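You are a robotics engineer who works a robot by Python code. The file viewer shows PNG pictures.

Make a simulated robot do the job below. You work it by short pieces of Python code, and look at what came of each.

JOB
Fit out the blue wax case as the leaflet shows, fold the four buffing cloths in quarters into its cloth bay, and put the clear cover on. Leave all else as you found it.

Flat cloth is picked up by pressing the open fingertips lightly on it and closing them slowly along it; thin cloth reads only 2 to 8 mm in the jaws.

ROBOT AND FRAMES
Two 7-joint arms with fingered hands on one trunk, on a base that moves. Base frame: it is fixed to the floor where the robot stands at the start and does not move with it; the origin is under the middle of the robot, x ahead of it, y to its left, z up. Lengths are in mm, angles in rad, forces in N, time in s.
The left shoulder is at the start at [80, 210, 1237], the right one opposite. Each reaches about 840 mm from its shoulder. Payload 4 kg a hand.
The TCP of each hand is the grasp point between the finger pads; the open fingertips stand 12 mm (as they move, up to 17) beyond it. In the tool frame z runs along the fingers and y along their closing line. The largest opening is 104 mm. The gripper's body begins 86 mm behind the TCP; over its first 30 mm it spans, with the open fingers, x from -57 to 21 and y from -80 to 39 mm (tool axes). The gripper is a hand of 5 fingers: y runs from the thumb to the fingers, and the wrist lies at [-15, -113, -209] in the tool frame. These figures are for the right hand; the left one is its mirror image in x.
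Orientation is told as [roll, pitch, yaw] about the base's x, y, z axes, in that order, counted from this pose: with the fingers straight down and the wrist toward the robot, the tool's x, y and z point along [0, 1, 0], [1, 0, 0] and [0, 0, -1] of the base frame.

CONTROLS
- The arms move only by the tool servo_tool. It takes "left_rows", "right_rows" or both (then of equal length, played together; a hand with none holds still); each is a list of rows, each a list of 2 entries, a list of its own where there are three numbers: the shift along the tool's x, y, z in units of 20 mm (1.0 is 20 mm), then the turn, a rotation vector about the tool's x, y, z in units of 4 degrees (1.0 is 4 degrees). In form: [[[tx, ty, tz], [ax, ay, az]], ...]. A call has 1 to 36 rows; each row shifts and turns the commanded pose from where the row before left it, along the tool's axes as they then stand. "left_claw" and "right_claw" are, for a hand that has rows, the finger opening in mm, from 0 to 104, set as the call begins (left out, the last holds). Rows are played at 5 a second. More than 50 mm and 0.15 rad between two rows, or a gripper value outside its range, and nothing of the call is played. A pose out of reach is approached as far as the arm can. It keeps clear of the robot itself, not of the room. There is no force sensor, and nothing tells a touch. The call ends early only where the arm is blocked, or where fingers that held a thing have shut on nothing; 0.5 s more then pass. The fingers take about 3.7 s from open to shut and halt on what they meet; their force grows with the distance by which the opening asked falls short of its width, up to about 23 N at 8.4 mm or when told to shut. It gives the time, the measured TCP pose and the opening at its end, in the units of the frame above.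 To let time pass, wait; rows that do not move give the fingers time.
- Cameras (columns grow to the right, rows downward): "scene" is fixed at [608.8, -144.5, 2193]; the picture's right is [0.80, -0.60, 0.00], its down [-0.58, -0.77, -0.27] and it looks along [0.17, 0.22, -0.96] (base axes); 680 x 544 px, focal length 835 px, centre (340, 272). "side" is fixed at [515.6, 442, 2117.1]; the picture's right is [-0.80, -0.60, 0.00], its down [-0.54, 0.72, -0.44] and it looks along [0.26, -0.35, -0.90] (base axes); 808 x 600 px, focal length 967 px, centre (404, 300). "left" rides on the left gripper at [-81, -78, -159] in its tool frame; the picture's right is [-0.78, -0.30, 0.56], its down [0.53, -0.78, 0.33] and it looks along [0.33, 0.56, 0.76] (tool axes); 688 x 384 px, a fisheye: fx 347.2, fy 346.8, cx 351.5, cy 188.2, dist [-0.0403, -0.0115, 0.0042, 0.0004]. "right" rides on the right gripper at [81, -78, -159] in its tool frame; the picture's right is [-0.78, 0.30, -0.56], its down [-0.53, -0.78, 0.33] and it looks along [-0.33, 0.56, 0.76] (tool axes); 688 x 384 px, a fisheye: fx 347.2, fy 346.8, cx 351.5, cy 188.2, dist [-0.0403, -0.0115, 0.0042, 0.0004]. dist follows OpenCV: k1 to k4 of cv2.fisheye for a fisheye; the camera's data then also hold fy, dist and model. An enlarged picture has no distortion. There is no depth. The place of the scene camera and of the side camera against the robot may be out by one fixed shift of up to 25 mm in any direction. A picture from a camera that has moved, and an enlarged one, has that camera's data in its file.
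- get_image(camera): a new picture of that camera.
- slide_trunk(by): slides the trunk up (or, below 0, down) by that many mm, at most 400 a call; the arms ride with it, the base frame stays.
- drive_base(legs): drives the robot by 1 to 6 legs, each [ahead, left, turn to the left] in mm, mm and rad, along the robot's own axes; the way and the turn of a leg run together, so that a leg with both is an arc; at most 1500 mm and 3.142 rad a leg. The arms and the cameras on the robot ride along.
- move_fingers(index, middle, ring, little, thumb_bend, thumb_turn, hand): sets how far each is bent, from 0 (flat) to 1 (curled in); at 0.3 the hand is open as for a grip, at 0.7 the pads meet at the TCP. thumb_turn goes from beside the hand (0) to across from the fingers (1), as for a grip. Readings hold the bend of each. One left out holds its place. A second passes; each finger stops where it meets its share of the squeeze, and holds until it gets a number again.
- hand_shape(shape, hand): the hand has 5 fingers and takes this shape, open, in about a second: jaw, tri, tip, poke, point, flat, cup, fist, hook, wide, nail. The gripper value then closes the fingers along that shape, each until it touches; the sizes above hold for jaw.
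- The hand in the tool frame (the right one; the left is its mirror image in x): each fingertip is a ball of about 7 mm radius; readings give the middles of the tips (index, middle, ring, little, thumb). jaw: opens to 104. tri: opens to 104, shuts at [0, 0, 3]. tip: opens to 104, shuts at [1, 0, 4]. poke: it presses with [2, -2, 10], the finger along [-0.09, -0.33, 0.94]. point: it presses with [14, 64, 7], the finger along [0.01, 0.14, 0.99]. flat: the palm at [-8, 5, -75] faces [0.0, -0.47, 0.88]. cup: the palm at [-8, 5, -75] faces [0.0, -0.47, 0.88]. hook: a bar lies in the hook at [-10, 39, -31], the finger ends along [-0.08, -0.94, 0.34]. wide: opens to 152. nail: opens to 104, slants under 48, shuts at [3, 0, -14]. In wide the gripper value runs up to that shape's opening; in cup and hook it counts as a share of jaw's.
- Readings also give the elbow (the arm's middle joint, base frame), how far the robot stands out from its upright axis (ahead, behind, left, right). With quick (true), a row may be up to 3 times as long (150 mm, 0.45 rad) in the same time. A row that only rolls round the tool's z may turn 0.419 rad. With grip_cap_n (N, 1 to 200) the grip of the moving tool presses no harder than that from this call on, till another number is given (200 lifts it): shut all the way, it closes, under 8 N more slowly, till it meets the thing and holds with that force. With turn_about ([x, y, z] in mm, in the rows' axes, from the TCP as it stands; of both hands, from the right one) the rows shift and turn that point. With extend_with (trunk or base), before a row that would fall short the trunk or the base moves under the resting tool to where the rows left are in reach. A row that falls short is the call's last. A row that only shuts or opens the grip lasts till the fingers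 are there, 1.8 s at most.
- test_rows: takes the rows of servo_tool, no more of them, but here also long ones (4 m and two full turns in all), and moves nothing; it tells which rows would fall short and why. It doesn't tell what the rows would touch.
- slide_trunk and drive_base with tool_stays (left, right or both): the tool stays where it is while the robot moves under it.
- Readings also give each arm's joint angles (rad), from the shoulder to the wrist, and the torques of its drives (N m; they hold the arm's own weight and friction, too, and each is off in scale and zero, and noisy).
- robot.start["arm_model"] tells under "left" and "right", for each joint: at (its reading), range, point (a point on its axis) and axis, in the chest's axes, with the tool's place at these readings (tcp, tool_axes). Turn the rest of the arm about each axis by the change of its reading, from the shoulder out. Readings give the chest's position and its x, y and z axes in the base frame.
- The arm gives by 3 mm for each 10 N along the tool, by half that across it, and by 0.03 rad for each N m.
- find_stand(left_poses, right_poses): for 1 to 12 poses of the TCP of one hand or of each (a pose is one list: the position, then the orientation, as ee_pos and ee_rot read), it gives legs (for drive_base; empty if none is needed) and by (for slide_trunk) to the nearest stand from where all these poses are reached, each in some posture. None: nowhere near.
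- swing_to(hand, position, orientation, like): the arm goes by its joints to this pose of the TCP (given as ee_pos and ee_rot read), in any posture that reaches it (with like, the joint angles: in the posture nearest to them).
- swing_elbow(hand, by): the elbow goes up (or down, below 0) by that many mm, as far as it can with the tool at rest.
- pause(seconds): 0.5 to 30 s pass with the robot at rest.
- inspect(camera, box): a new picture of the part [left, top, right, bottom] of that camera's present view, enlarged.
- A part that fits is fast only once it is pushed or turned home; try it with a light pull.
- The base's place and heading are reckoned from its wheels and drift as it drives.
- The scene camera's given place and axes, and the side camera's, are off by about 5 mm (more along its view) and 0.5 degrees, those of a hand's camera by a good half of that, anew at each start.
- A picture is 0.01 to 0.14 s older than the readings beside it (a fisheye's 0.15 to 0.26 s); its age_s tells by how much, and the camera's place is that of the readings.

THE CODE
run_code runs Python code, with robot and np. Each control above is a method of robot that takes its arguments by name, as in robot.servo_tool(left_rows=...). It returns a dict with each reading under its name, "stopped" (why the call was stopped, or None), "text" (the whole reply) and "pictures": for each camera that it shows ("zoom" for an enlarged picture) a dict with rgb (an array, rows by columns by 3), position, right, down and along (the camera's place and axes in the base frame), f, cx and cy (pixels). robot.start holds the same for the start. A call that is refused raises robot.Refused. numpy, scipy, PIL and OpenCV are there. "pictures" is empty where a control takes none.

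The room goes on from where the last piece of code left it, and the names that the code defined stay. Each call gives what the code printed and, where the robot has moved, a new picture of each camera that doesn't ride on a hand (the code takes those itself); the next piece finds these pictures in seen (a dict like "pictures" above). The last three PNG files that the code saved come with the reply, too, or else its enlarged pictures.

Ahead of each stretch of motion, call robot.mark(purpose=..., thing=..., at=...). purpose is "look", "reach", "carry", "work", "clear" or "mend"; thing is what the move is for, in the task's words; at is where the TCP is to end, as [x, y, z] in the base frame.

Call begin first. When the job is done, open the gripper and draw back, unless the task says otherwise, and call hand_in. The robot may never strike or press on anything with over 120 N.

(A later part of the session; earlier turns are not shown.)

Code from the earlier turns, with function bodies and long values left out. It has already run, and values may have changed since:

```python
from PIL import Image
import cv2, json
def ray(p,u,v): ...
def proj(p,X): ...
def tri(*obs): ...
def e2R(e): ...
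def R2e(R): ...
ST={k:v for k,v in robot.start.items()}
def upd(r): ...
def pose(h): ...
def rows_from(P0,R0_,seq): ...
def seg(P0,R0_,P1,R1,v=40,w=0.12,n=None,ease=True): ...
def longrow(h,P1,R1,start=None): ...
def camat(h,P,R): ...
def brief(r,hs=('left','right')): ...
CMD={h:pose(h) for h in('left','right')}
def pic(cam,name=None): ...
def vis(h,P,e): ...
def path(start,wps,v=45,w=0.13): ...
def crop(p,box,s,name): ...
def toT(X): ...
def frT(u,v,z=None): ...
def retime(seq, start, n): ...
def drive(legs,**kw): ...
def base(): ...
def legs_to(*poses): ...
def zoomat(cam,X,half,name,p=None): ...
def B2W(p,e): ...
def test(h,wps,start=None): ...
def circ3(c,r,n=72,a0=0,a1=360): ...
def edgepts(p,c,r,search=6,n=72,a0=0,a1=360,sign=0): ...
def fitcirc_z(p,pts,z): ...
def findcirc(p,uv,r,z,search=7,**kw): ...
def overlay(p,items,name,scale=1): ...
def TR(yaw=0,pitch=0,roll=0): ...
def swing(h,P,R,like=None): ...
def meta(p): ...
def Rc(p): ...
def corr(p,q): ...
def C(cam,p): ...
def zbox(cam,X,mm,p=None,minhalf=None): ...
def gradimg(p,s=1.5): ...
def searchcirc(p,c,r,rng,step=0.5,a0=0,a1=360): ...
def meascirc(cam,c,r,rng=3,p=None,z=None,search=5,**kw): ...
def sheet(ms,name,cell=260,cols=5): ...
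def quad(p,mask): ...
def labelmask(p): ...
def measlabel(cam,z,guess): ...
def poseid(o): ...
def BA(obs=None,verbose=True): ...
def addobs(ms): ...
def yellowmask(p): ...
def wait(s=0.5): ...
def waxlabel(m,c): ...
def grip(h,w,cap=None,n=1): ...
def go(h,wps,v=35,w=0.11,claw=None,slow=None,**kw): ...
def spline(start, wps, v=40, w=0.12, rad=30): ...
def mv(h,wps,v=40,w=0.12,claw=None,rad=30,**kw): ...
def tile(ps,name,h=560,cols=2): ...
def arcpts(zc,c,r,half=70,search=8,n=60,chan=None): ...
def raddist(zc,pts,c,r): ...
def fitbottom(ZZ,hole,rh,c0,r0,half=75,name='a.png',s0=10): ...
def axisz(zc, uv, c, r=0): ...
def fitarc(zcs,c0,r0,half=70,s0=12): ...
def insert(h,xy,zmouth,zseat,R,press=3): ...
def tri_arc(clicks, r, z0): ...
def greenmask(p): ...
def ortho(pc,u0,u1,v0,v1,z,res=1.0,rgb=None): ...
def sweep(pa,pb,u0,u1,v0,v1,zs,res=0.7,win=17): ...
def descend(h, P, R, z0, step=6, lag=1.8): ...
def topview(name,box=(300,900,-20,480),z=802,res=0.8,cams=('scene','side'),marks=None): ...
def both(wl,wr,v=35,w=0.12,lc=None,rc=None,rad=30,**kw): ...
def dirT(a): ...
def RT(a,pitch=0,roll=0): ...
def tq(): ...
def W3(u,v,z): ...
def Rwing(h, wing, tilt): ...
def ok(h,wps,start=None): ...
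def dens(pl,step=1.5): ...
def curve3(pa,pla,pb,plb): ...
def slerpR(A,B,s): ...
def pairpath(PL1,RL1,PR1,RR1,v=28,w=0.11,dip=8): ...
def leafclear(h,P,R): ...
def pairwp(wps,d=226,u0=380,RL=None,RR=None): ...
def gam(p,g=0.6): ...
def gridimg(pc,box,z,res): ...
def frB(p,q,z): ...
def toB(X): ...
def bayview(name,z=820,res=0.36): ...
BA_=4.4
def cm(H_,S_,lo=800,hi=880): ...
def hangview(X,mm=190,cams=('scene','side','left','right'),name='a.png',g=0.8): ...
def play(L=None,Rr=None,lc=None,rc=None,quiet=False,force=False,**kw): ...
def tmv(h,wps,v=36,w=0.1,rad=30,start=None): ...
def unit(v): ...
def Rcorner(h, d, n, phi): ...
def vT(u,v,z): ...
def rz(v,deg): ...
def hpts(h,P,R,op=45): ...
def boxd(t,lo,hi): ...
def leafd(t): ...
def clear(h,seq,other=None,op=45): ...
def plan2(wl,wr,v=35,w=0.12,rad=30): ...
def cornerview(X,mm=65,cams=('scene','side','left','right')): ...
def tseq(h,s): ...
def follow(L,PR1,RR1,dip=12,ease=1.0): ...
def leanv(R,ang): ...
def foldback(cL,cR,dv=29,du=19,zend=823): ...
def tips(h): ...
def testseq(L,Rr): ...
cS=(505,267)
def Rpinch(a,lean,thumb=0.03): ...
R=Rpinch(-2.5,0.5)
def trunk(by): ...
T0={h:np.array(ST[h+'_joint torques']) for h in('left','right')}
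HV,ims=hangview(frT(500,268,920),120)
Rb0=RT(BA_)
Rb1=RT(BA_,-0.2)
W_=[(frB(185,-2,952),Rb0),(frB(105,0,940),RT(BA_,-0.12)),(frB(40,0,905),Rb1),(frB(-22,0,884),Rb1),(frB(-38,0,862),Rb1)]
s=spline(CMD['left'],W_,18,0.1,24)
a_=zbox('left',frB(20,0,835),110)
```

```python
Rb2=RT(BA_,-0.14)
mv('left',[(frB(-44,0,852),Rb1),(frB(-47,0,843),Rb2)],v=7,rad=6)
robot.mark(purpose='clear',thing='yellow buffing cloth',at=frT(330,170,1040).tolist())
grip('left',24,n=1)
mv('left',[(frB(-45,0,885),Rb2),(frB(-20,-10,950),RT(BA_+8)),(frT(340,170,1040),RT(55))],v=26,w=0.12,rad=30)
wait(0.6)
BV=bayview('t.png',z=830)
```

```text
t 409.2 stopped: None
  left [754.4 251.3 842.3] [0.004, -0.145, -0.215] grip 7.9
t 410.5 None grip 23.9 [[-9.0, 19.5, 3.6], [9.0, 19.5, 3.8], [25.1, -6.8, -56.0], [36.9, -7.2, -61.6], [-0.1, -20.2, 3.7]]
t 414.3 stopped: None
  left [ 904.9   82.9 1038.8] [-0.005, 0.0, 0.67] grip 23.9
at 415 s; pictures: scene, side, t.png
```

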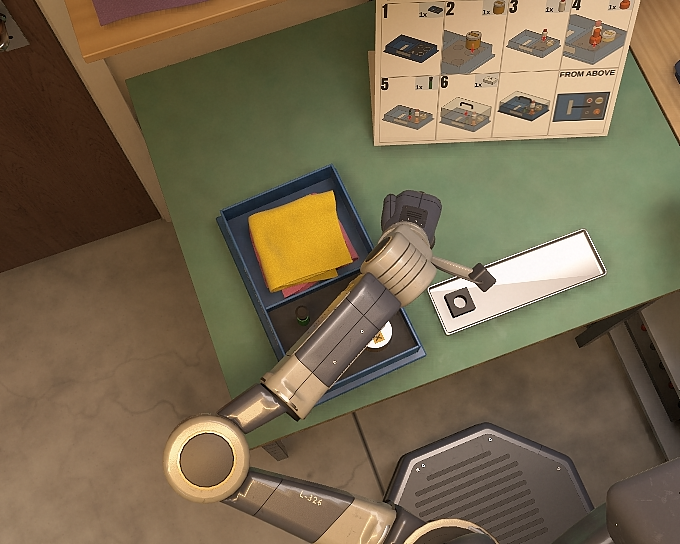

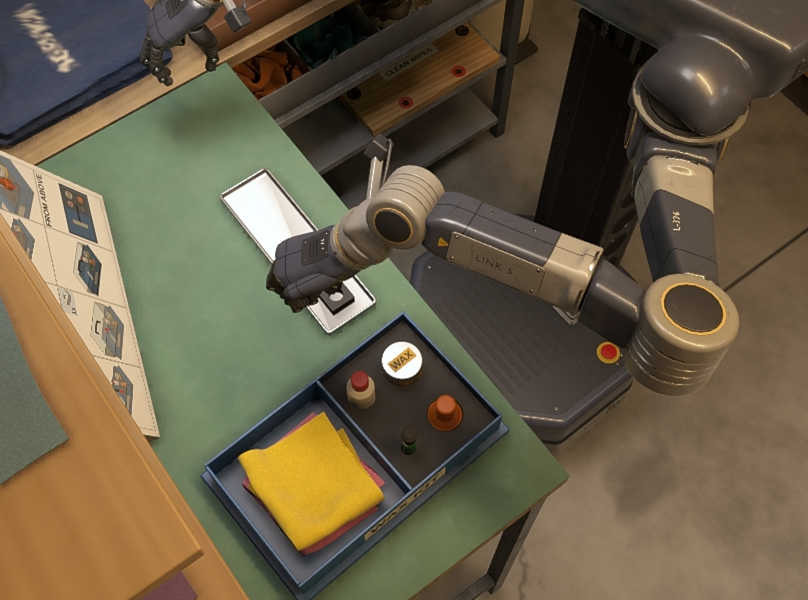

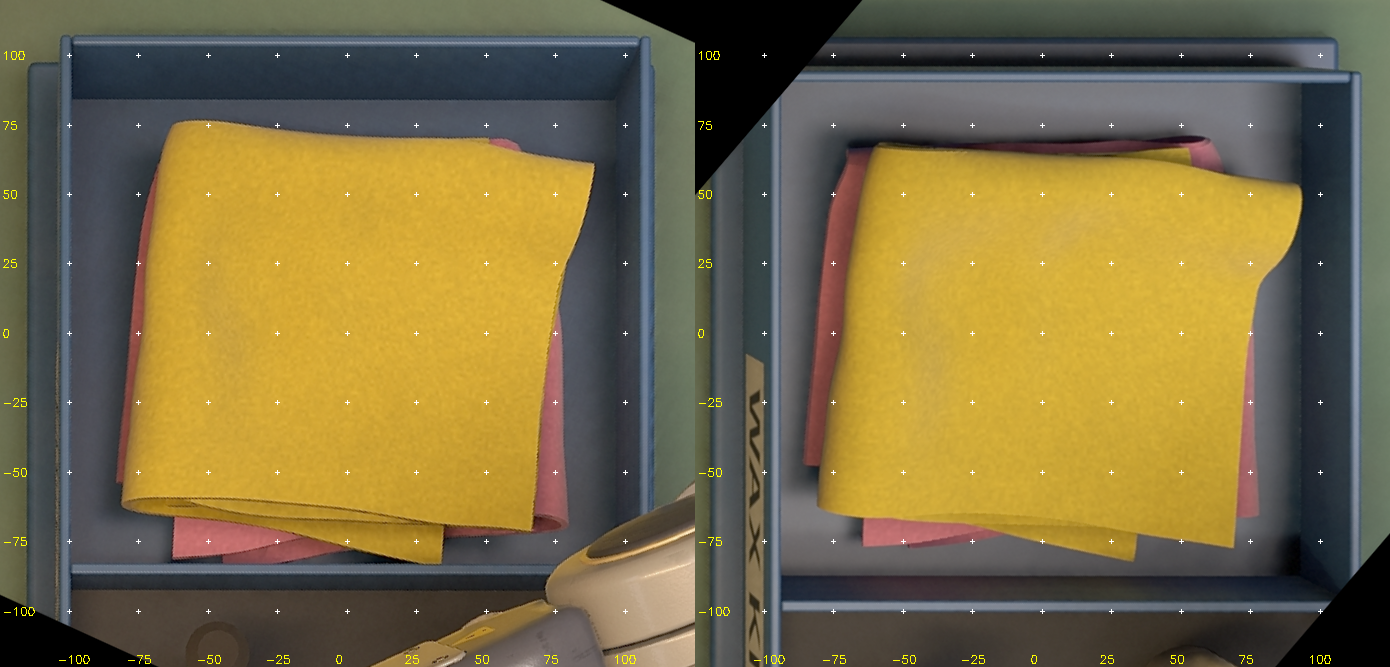

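```python
def bpx(cam,x,y,z=830,res=0.36,BVs=None):
    BVs=BVs or BV; return (BVs[cam],*proj(BVs[cam],frB(-125+x*res,120-y*res,z)))
for nm,a_,b_ in[('Y top',(532,530),(1234-695,548)),('Y low',(441,563),(1134-695,561)),('Y far',(594,164),(1300-695,186)),('P top',(172,558),(863-695,546)),('P 3rd',(117,481),(804-695,464))]:
    X,e=tri(bpx('scene',*a_),bpx('side',*b_)); print(nm,toB(X).round(1),e.round(1))
zs=np.arange(808,865,1.0)
Hh_,Sc=sweep(BV['scene'],BV['side'],95,300,195,390,zs,res=0.5,win=31)
im=np.hstack([ortho(BV['scene'],95,300,195,390,835,0.5),cm(Hh_,Sc+0.15,808,865)]); Image.fromarray(cv2.resize(im,None,fx=1.6,fy=1.6)).save('a.png')
for q in(50,25,0,-25,-50):
    row=[]
    for p in(-55,-30,0,30,55):
        t=toT(frB(p,q,0)); i,j=int((390-t[1])/0.5),int((t[0]-95)/0.5); row.append((int(np.median(Hh_[i-8:i+8,j-8:j+8])),round(float(Sc[i,j]),1)))
    print(q,row)
```

```text
Y top [ 64.2 -74.8 845. ] [0.2 0.2]
Y low [ 33.8 -82.2 828. ] [0.2 0.2]
Y far [ 85.9  54.2 849.2] [0.2 0.2]
P top [-62.4 -78.2 820. ] [0.1 0.1]
P 3rd [-82.5 -49.1 815. ] [0.2 0.2]
50 [(858, 0.8), (855, 0.7), (853, 0.6), (851, 0.8), (852, 0.8)]
25 [(851, 0.6), (839, 0.6), (838, 0.6), (838, 0.7), (839, 0.6)]
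0 [(849, 0.8), (837, 0.9), (836, 0.9), (835, 0.9), (836, 0.9)]
-25 [(849, 0.7), (838, 0.8), (835, 0.9), (836, 0.9), (838, 0.8)]
-50 [(847, 0.7), (840, 0.8), (837, 0.9), (837, 0.9), (842, 0.8)]
at 415 s; pictures: a.png
```

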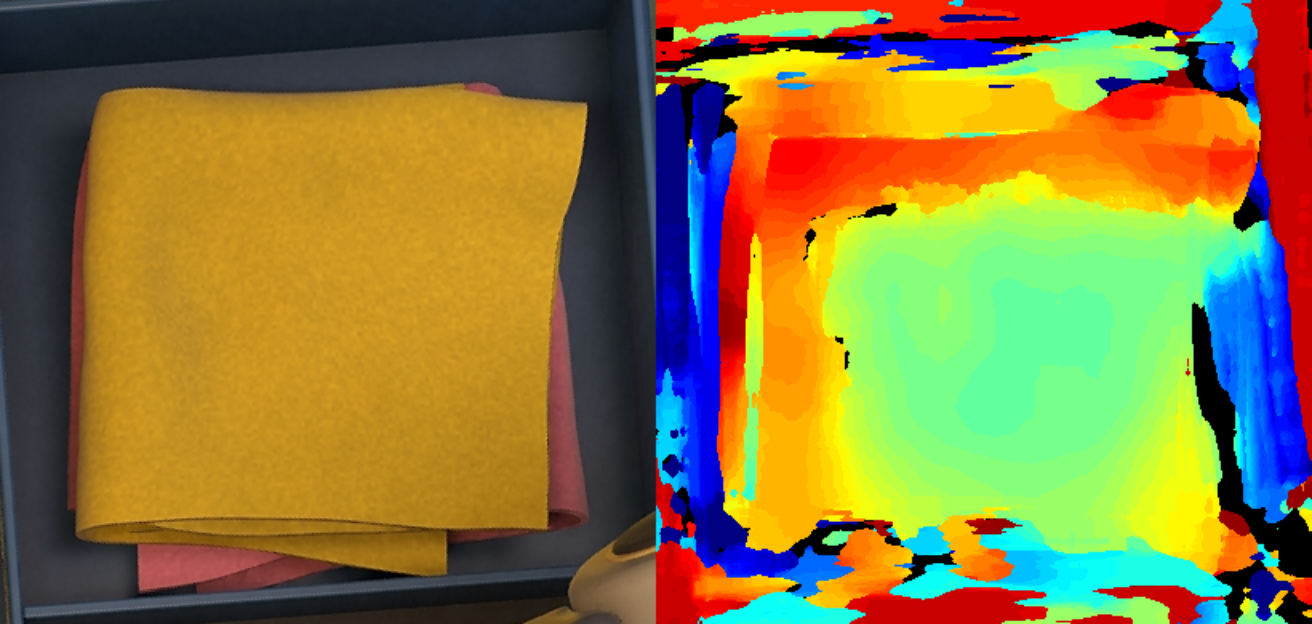

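```python
R=Rpinch(BA_+50,0.5,0.025); Pp=frB(33,-38,846.5)
W_=[(frB(45,-50,930),R),(Pp+[0,0,22],R),(Pp+[0,0,8],R)]
s=spline(CMD['left'],W_,26,0.12,30); print(tseq('left',s),clear('left',s[:-3],None,34))
X,r_=hpts('left',Pp,R,34); print([(toB(x).round().tolist(),int(q)) for x,q in zip(X,r_) if x[2]-q<910])
robot.mark(purpose='mend',thing='yellow buffing cloth: take it out to refold it',at=Pp.tolist())
play(s,None,lc=34)
T0={'left':np.array(ST['left_joint torques'])}
play(seg(*CMD['left'],Pp,R,n=3),None)
wait(0.5); tips('left'); print(np.array(ST['left_joint torques'])-T0['left'])
a_=zbox('left',Pp-[0,0,10],60); Image.fromarray(gam(a_,0.8)).save('b.png')
```

```text
ok {'table': 96, 'case': 37, 'parts': 31}
[([55.0, -25.0, 843.0], 8), ([42.0, -14.0, 843.0], 8), ([18.0, -56.0, 843.0], 8), ([64.0, -16.0, 878.0], 11), ([50.0, -4.0, 878.0], 11), ([66.0, -13.0, 908.0], 13), ([50.0, 0.0, 908.0], 13), ([20.0, 16.0, 913.0], 14), ([35.0, 10.0, 913.0], 14), ([9.0, -66.0, 875.0], 13), ([6.0, -75.0, 910.0], 20)]
t 418.1 stopped: None
  left [825.4 197.3 853.9] [0.002, -0.03, 0.662] grip 32.6
t 419.1 stopped: None
  left [825.5 197.6 845.6] [0.0, -0.03, 0.662] grip 32.6
left [230.16 256.17 845.6 ] cmd z 846.5 grip 32.6 [[251.1, 270.4, 842.9], [236.9, 281.3, 842.6], [215.7, 236.0, 842.2]]
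[-0.11 -0.28 -0.22 -0.26 -0.06  0.01 -0.04]
at 420 s; pictures: scene, side, b.png
```

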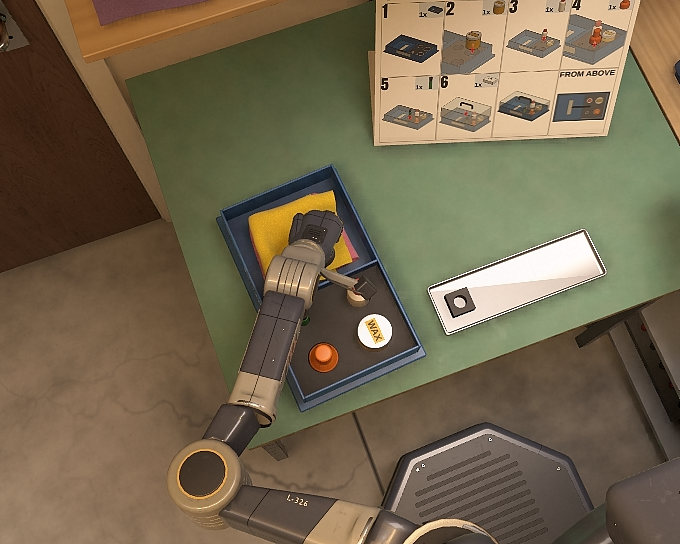

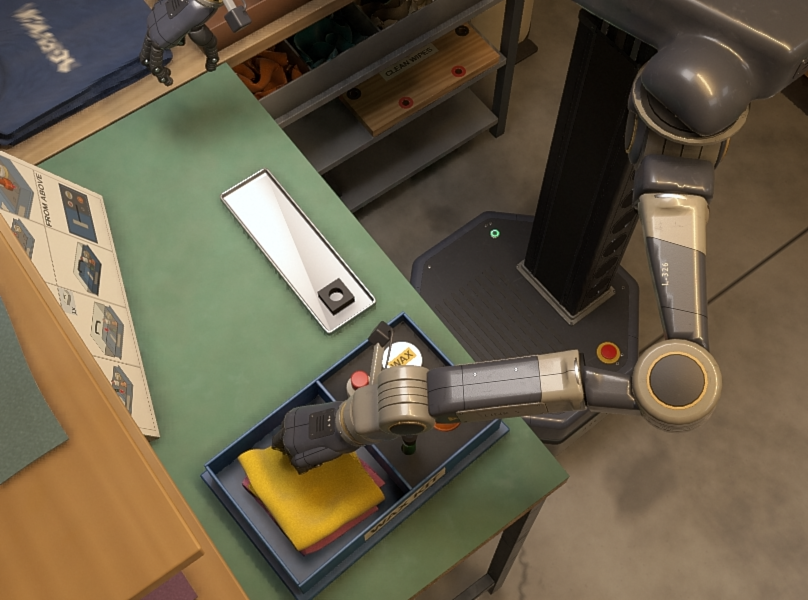

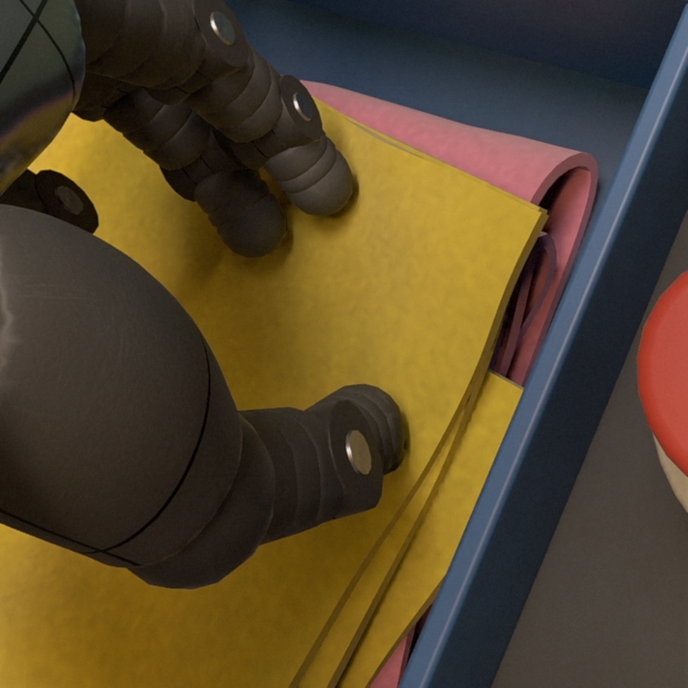

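```python
play([(Pp-[0,0,1.3],R)]*8,None,lc=0,grip_cap_n=14)
wait(0.5); tips('left')
a_=zbox('left',Pp-[0,0,10],70); Image.fromarray(gam(a_,0.8)).save('b.png')
```

```text
t 421.6 stopped: None
  left [825.5 197.7 844.1] [0.002, -0.03, 0.662] grip 0.0
left [230.13 256.26 844.1 ] cmd z 845.2 grip 0.0 [[237.8, 252.4, 840.0], [223.5, 263.5, 840.5], [229.8, 254.2, 840.5]]
at 422 s; pictures: scene, side, b.png
```

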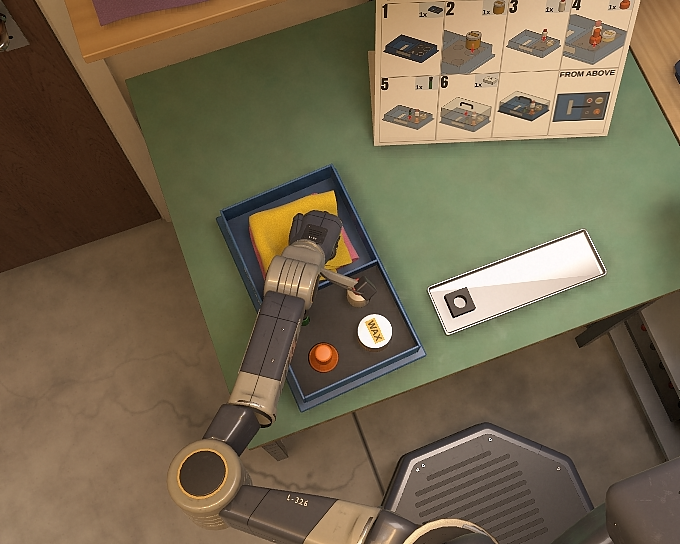

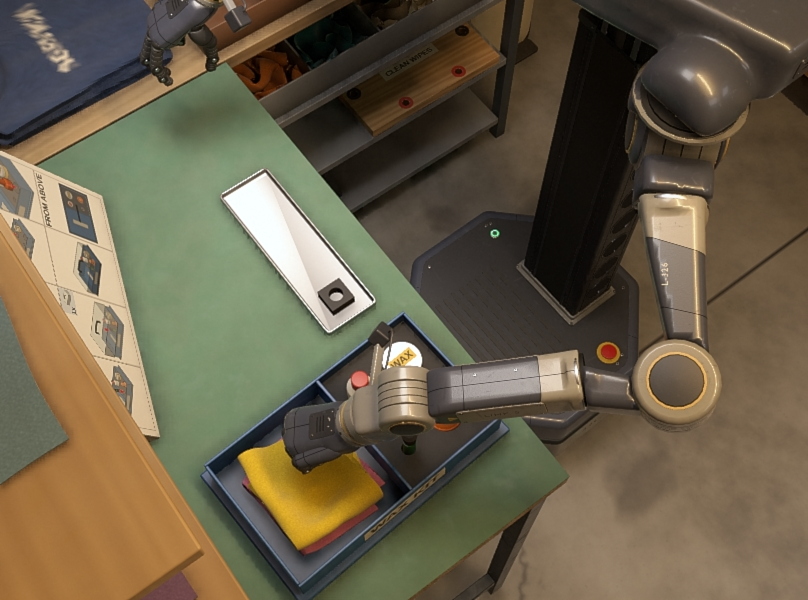

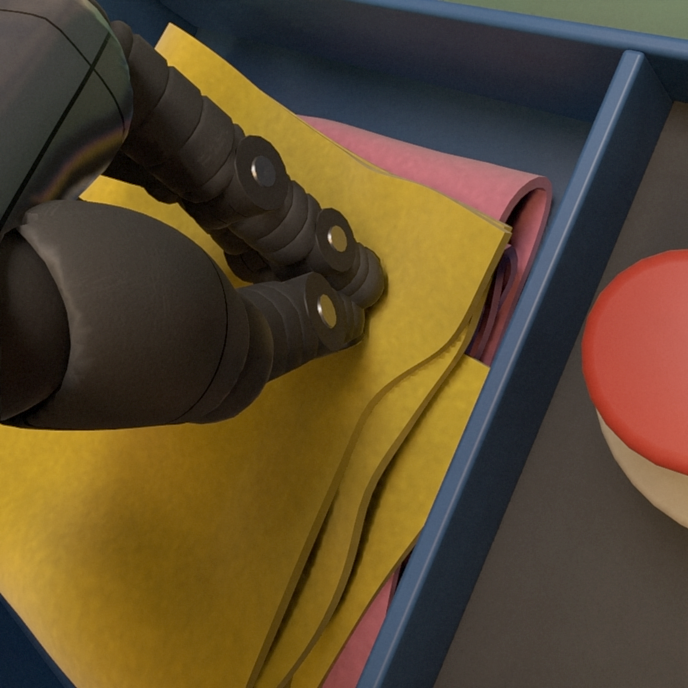

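```python
Pp=frB(31,-36,840.5)
play([(Pp+[0,0,8],R),(Pp+[0,0,10],R),(Pp+[0,0,10],R),(Pp+[0,0,10],R),(Pp+[0,0,10],R),(Pp+[0,0,10],R),(Pp+[0,0,5],R),(Pp,R)],None,lc=40,quiet=True)
wait(0.5); tips('left'); print(np.array(ST['left_joint torques'])-T0['left'])
a_=zbox('left',Pp-[0,0,10],70)
grip('left',0,cap=20,n=8)
wait(0.5); tips('left')
b_=zbox('left',Pp-[0,0,10],70); Image.fromarray(np.hstack([gam(a_,0.8),gam(b_,0.8)])).save('b.png')
```

```text
left [228.66 258.02 840.2 ] cmd z 840.5 grip 40.0 [[251.9, 275.4, 836.4], [237.3, 285.5, 836.9], [212.2, 235.2, 836.8]]
[-0.03 -0.37 -0.72 -0.24 -0.16 -0.06 -0.04]
t 428.4 None grip 0.0 [[-12.9, 1.3, 4.8], [9.2, 5.2, 5.2], [24.9, -3.8, -64.8], [37.5, -6.0, -70.9], [1.0, -6.5, 3.3]]
left [227.91 258.11 840.4 ] cmd z 840.5 grip 0.0 [[239.2, 251.8, 835.6], [223.5, 267.8, 835.4], [223.4, 253.5, 836.9]]
at 429 s; pictures: scene, side, b.png
```

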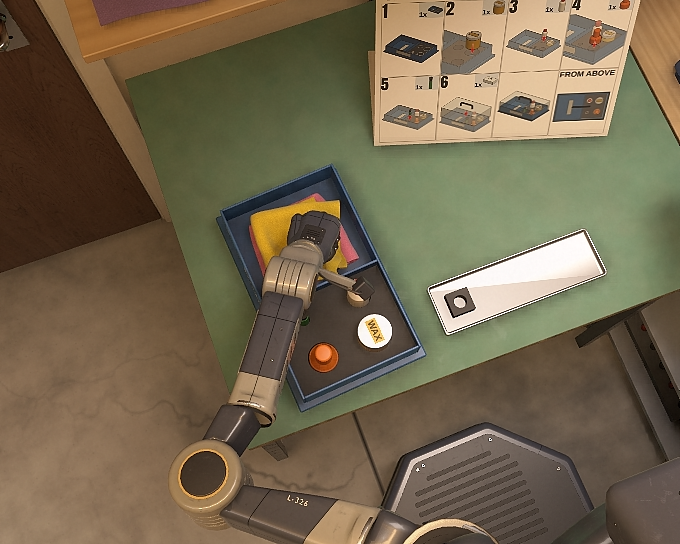

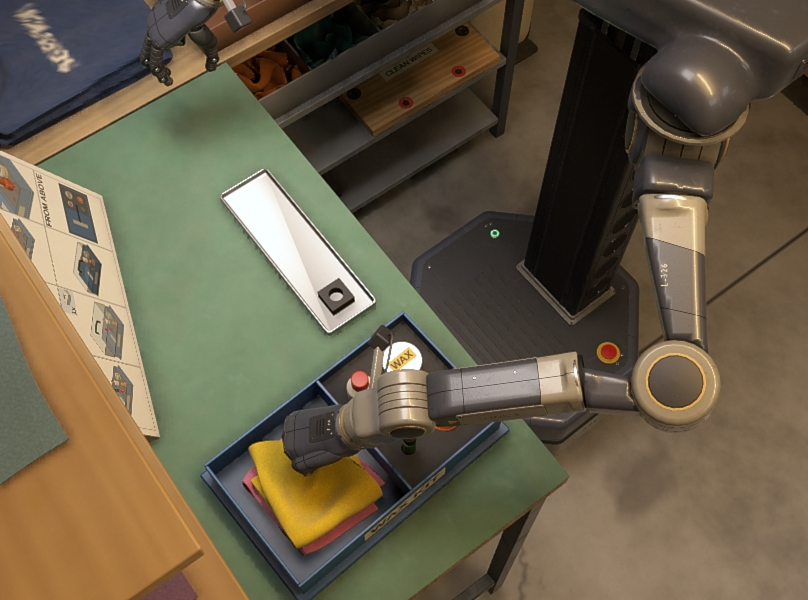

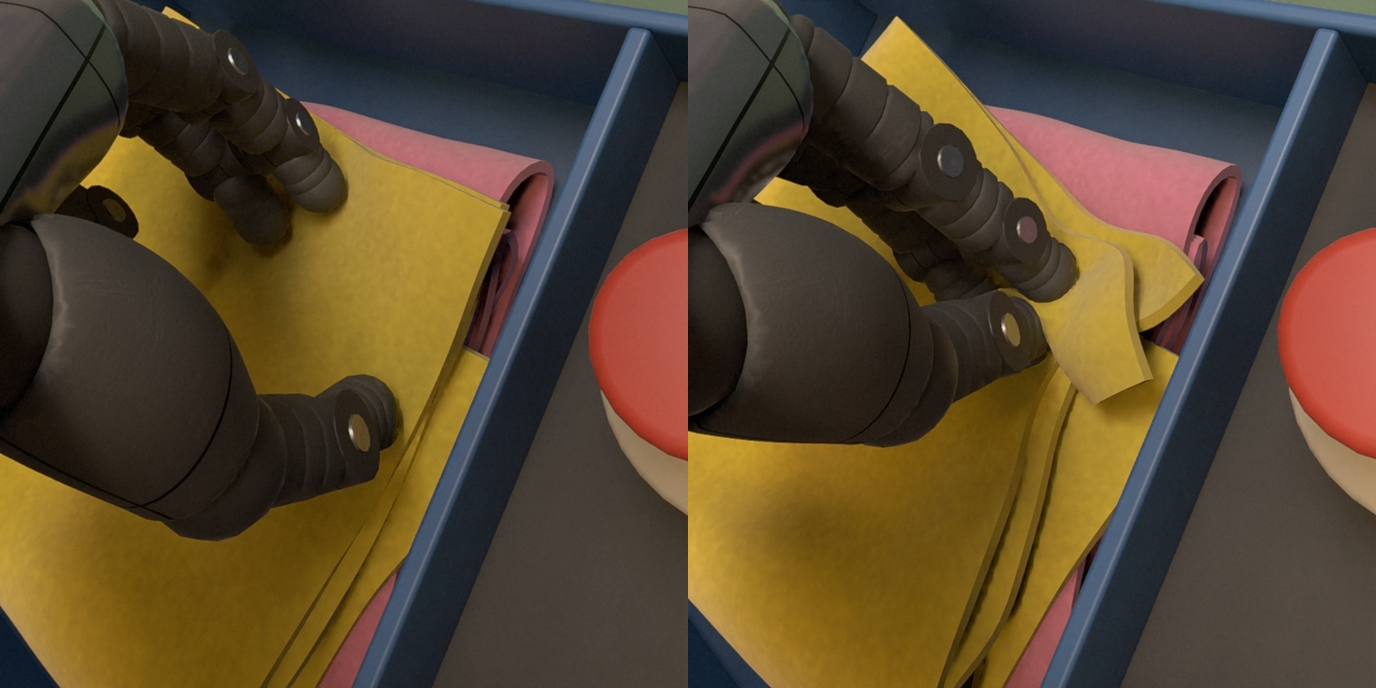

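```python
robot.mark(purpose='mend',thing='yellow buffing cloth: take it out to refold it',at=frT(410,230,1190).tolist())
trunk(50)
L,Rr=plan2([(frB(25,-10,1060),R),(frB(70,-10,1195),RT(55)),(frT(410,230,1195),RT(55))],[(frT(640,100,1030),Rwing('right',320,45))],v=30,w=0.1,rad=50)
r=play(L,Rr,rc=36)
wait(2.0)
HV,ims=hangview(frT(420,215,1000),200)
Image.fromarray(ims[0]).save('a.png');Image.fromarray(ims[1]).save('b.png');Image.fromarray(np.hstack(ims[2:])).save('c.png')
```

```text
trunk None [824.8, -409.1, 1236.3] [array([-0.5, -0.3, -1.7]), array([-0.8,  0. ,  0.4])]
17 rows True L {'table': 91, 'case': 32, 'parts': 36, 'shelf': 72} R {}
t 434.5 stopped: None
  left [ 989.3  121.  1194.1] [-0.003, -0.002, 0.668] grip 0.0
  right [1173.2  -68.4 1030.5] [0.78, -0.002, 0.585] grip 36.4
at 437 s; pictures: scene, side, a.png, b.png, c.png
```

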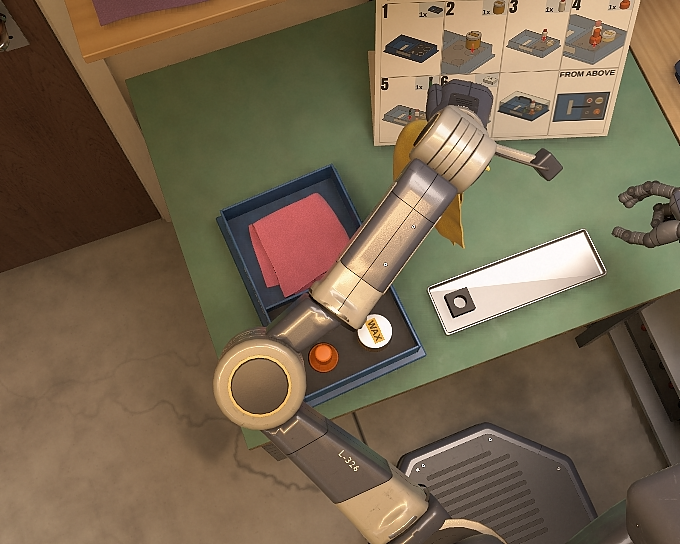

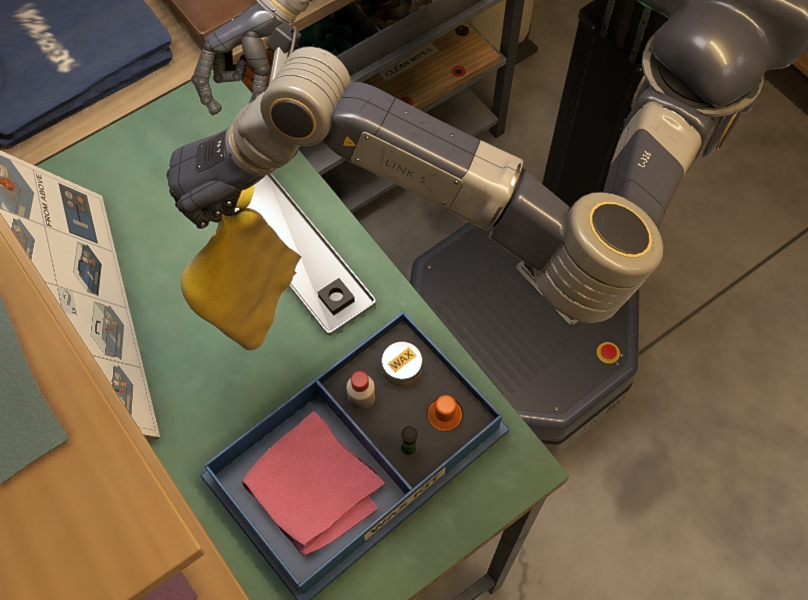

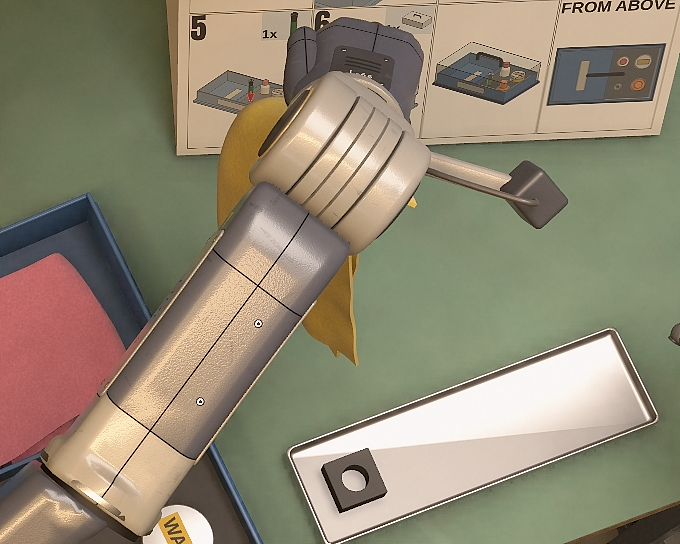

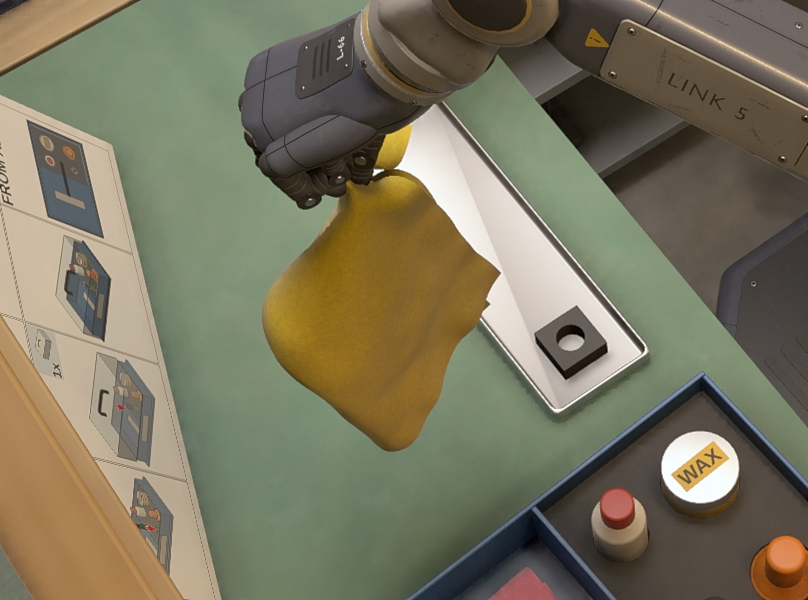

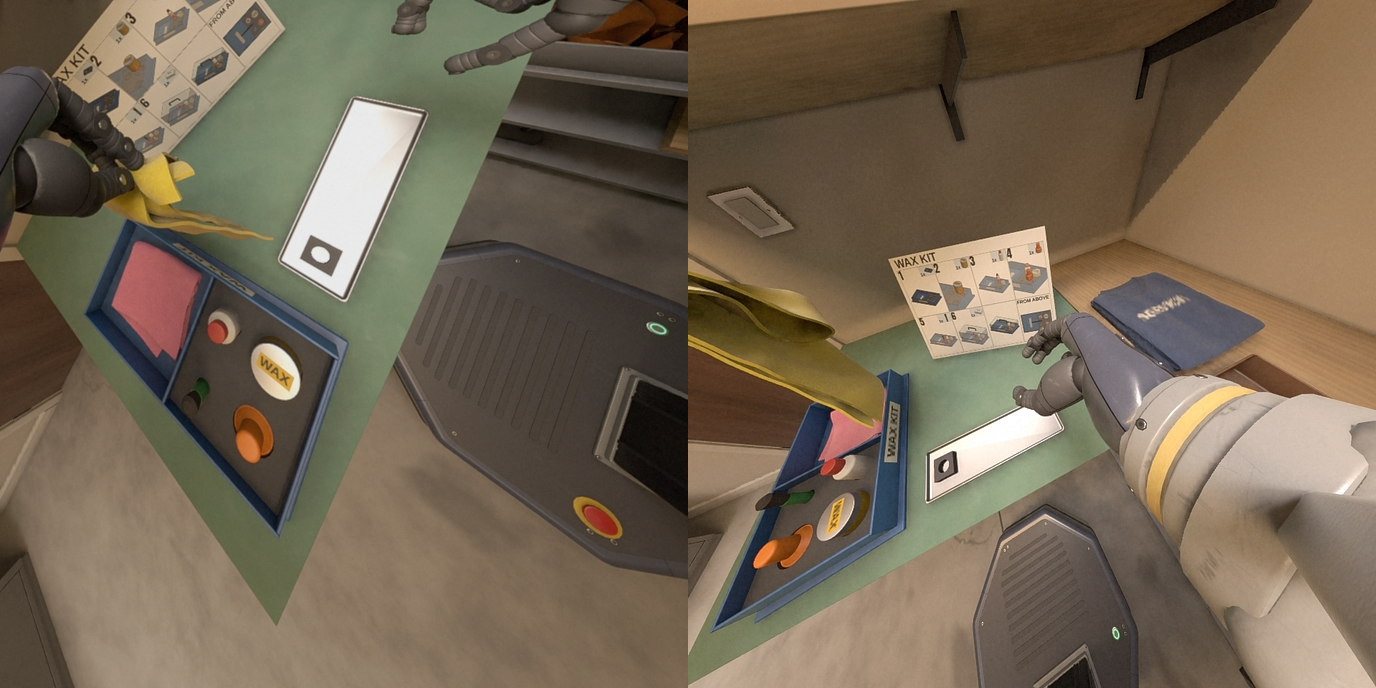

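```python
X1,e=tri((HV['side'],501,272),(HV['scene'],357,366)); print(toT(X1),e)
X2,e=tri((HV['side'],490,304),(HV['scene'],336,358)); print(toT(X2),e)
X1,e=tri((HV['side'],501,272),(HV['scene'],336,358)); print(toT(X1),e)
X2,e=tri((HV['side'],490,304),(HV['scene'],357,366)); print(toT(X2),e)
Z2=cornerview((X1+X2)/2+[0,0,10],60)
```

```text
[407.99 149.36 985.75] [0.23 0.23]
[400.69 164.89 967.89] [0.05 0.05]
[ 391.34  154.54 1013.5 ] [2.26 2.26]
[418.19 159.79 937.96] [2.6 2.6]
at 437 s; pictures: a.png, b.png
```

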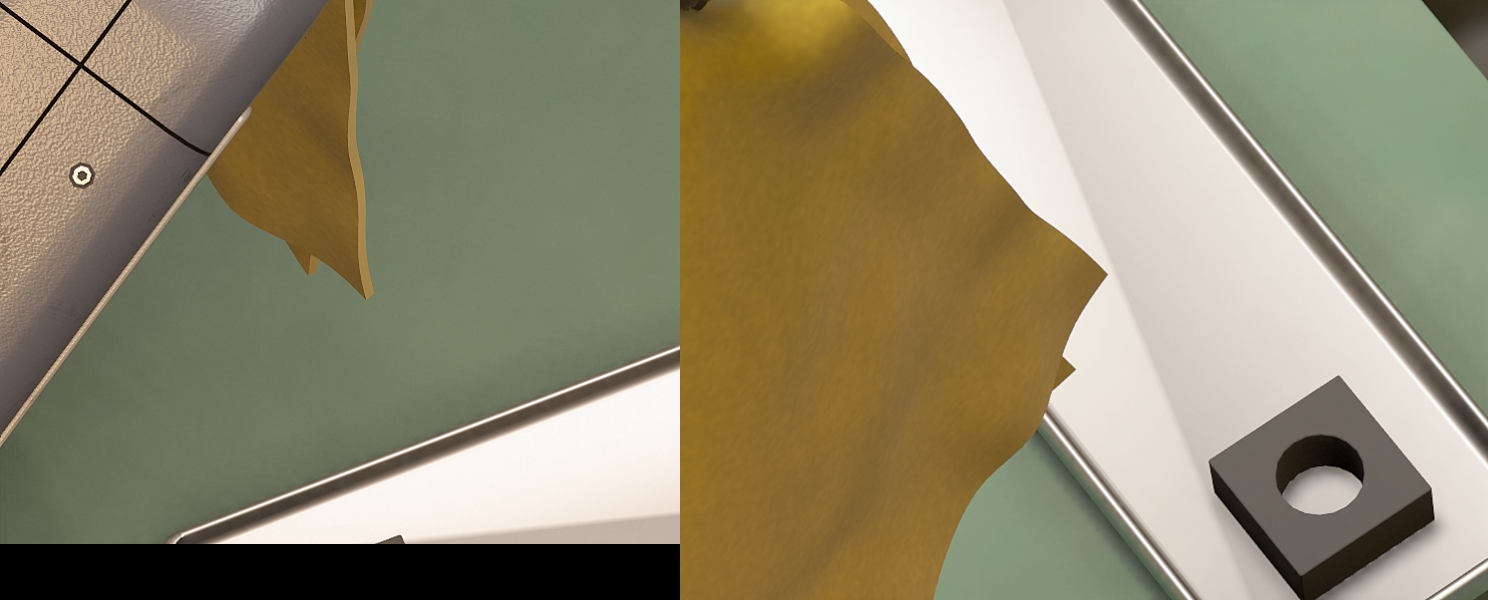

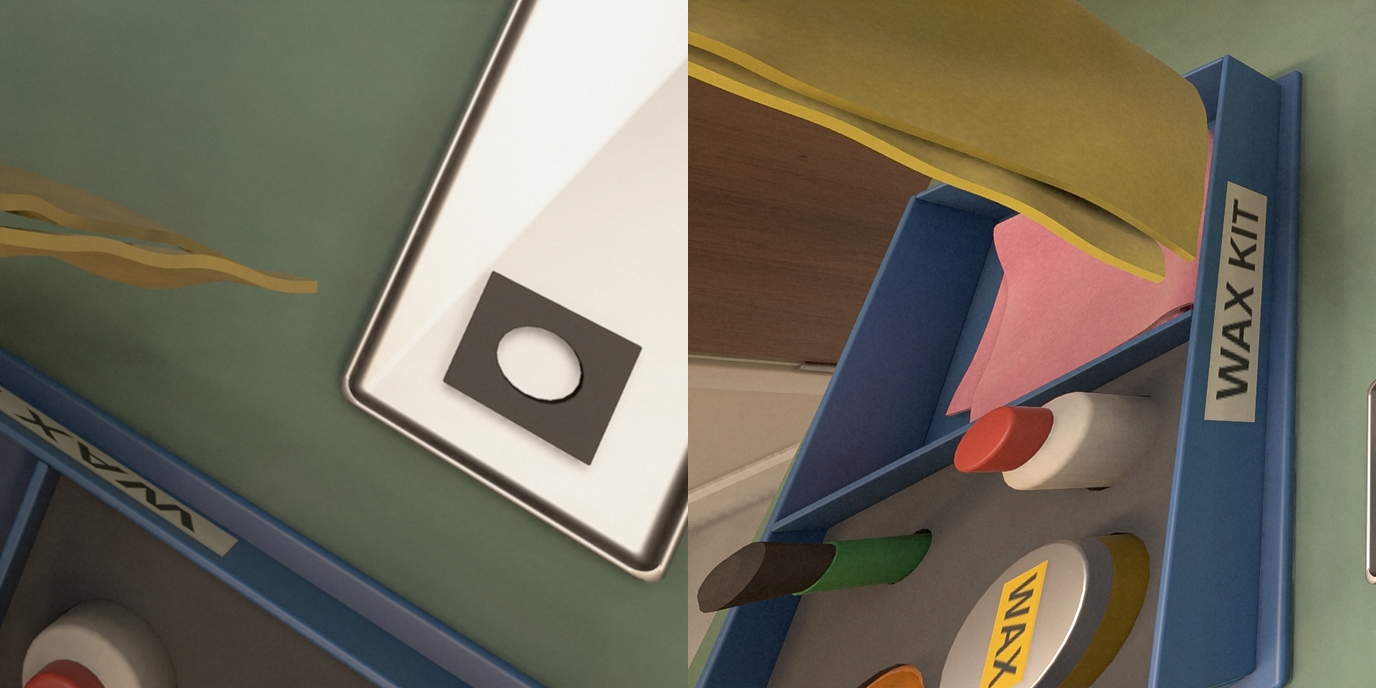

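```python
R_=Rwing('right',325,70); Pp=frT(462,183,990)
L,Rr=plan2([(frT(410,230,1195),RT(105))],[(Pp-80*R_[:,2],R_)],v=25,w=0.09)
robot.mark(purpose='reach',thing='corner of the yellow buffing cloth',at=Pp.tolist())
play(L,Rr,rc=30)
wait(2.0)
Z2=cornerview(frT(465,180,990),55)
```

```text
11 rows True L {} R {}
t 440.1 stopped: None
  left [ 988.8  121.3 1194.4] [0.0, 0.004, 1.541] grip 0.0
  right [1072.9    3.4 1017.5] [1.218, 0.003, 0.67] grip 27.2
at 442 s; pictures: scene, side, a.png, b.png
```

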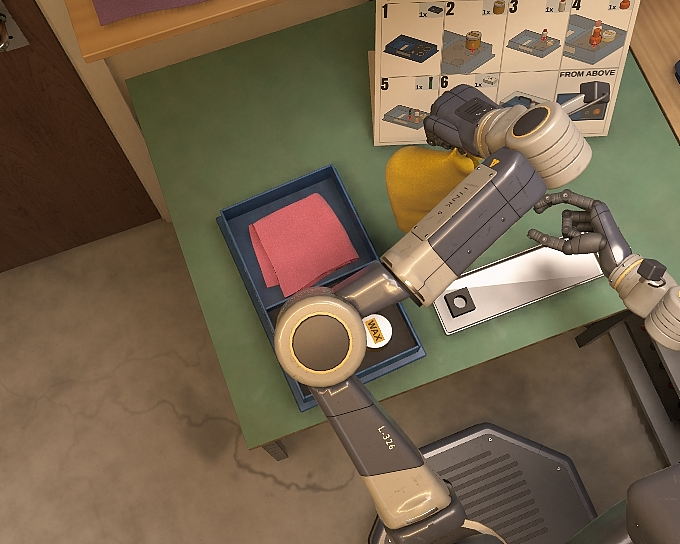

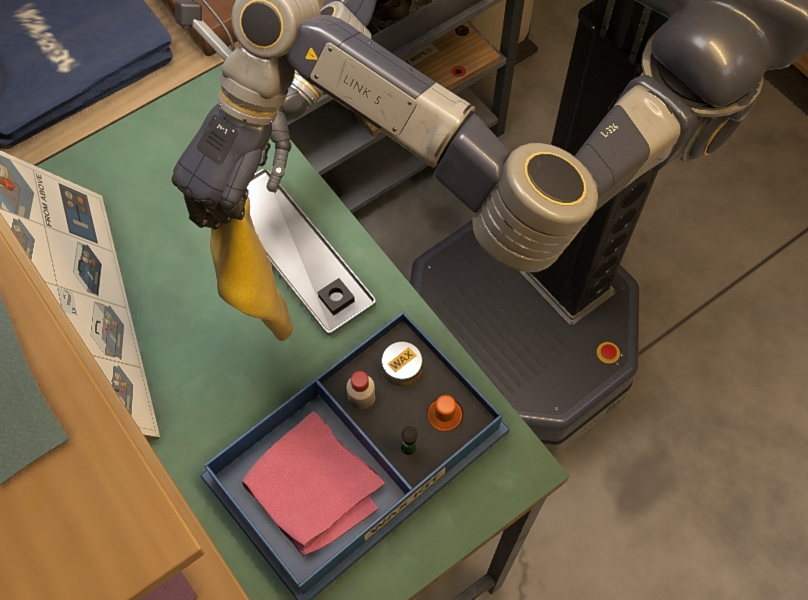

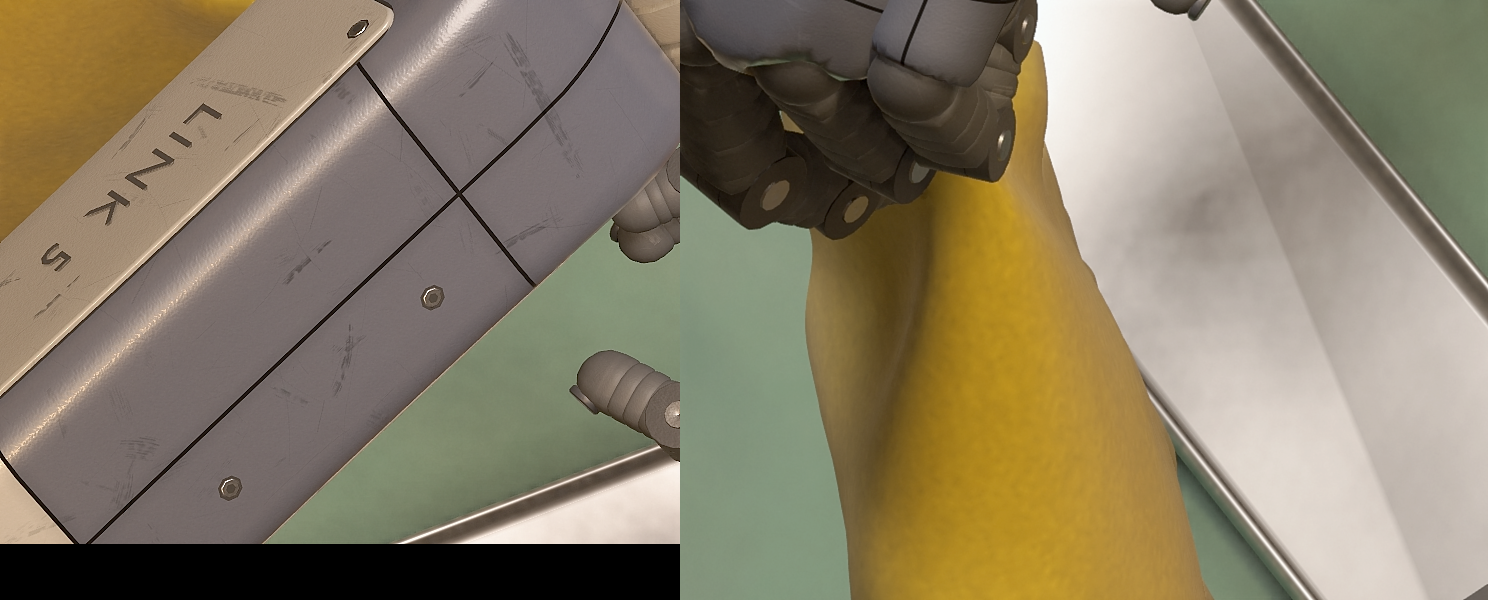

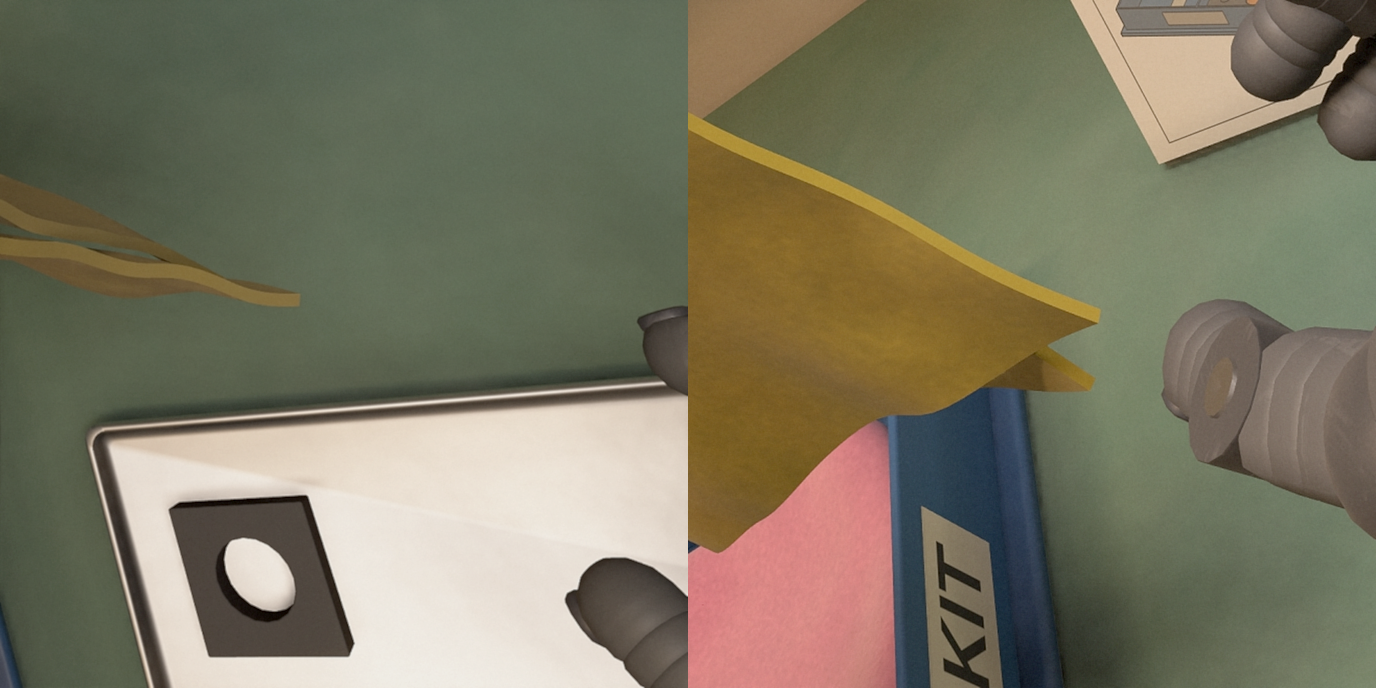

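```python
X1,e=tri((Z2['left'],300,300),(Z2['right'],412,316)); print(toT(X1),e)
l1=[(300,300),(260,297),(215,283),(165,270),(130,268),(60,248),(0,244)]
r1=[(412,316),(350,290),(280,260),(215,222),(160,192),(90,162),(0,120)]
for t,d in curve3(Z2['right'],r1,Z2['left'],l1): print(np.round(t,1),round(d,1))
print('pred c2 px',proj(Z2['right'],frT(454,181,968)),proj(Z2['right'],frT(471,176.4,986)))
# plane through corner 1: intersect the other edge and layer 2
def onplane(p,u,v,X0,n):
    o,d=ray(p,u,v); return o+d*((X0-o)@n)/(d@n)
for wing in(320,335,345):
    n=W3(*dirT(wing+90),0)
    print(wing,[toT(onplane(Z2['right'],*q,X1,n)).round() for q in[(360,346),(300,385),(240,414)]],'c2',[toT(onplane(Z2['right'],*q,X1+3*n,n)).round() for q in[(405,383),(355,352)]])
```

```text
[467.95 177.64 985.85] [0.76 0.76]
[468.  177.6 985.9] 1.5
[465.6 177.8 999.1] 0.0
[ 461.3  179.3 1012. ] 0.1
[ 458.9  181.  1024.9] 0.1
[ 456.3  182.7 1034.8] 0.1
[ 451.9  184.9 1045.7] 0.0
[ 448.4  185.6 1060.5] 0.0
pred c2 px [409.03 386.92] [422.52 315.56]
320 [array([442., 199., 967.]), array([396., 238., 930.]), array([336., 288., 886.])] c2 [array([433., 211., 939.]), array([431., 213., 953.])]
335 [array([452., 185., 980.]), array([429., 196., 970.]), array([407., 206., 962.])] c2 [array([447., 191., 960.]), array([446., 191., 974.])]
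345 [array([455., 181., 984.]), array([437., 186., 979.]), array([420., 190., 977.])] c2 [array([451., 185., 965.]), array([450., 185., 979.])]
at 442 s; pictures: none, as the robot has not moved
```

```python
up=unit([-0.29,0.12,0.95]); dn=unit([-0.89,0.32,-0.31]); n_=np.cross(dn,up); print(n_)
R_=Rcorner('right',W3(*unit(up+dn)),W3(*(n_ if n_[1]>0 else -n_)),45)
Pp=frT(*(toT(X1)+17*up+11.5*dn))-4*R_[:,2]
s=spline(CMD['right'],[(Pp-35*R_[:,2],R_),(Pp,R_)],16,0.1,20); print(clear('right',s,[CMD['left']],30))
play(None,s)
wait(0.6)
Z3=cornerview(Pp,40)
```

```text
[ 0.34  0.94 -0.01]
{}
t 444.1 stopped: None
  right [1020.8   62.4  999.5] [1.251, 0.016, 0.929] grip 27.2
at 445 s; pictures: scene, side, a.png, b.png
```

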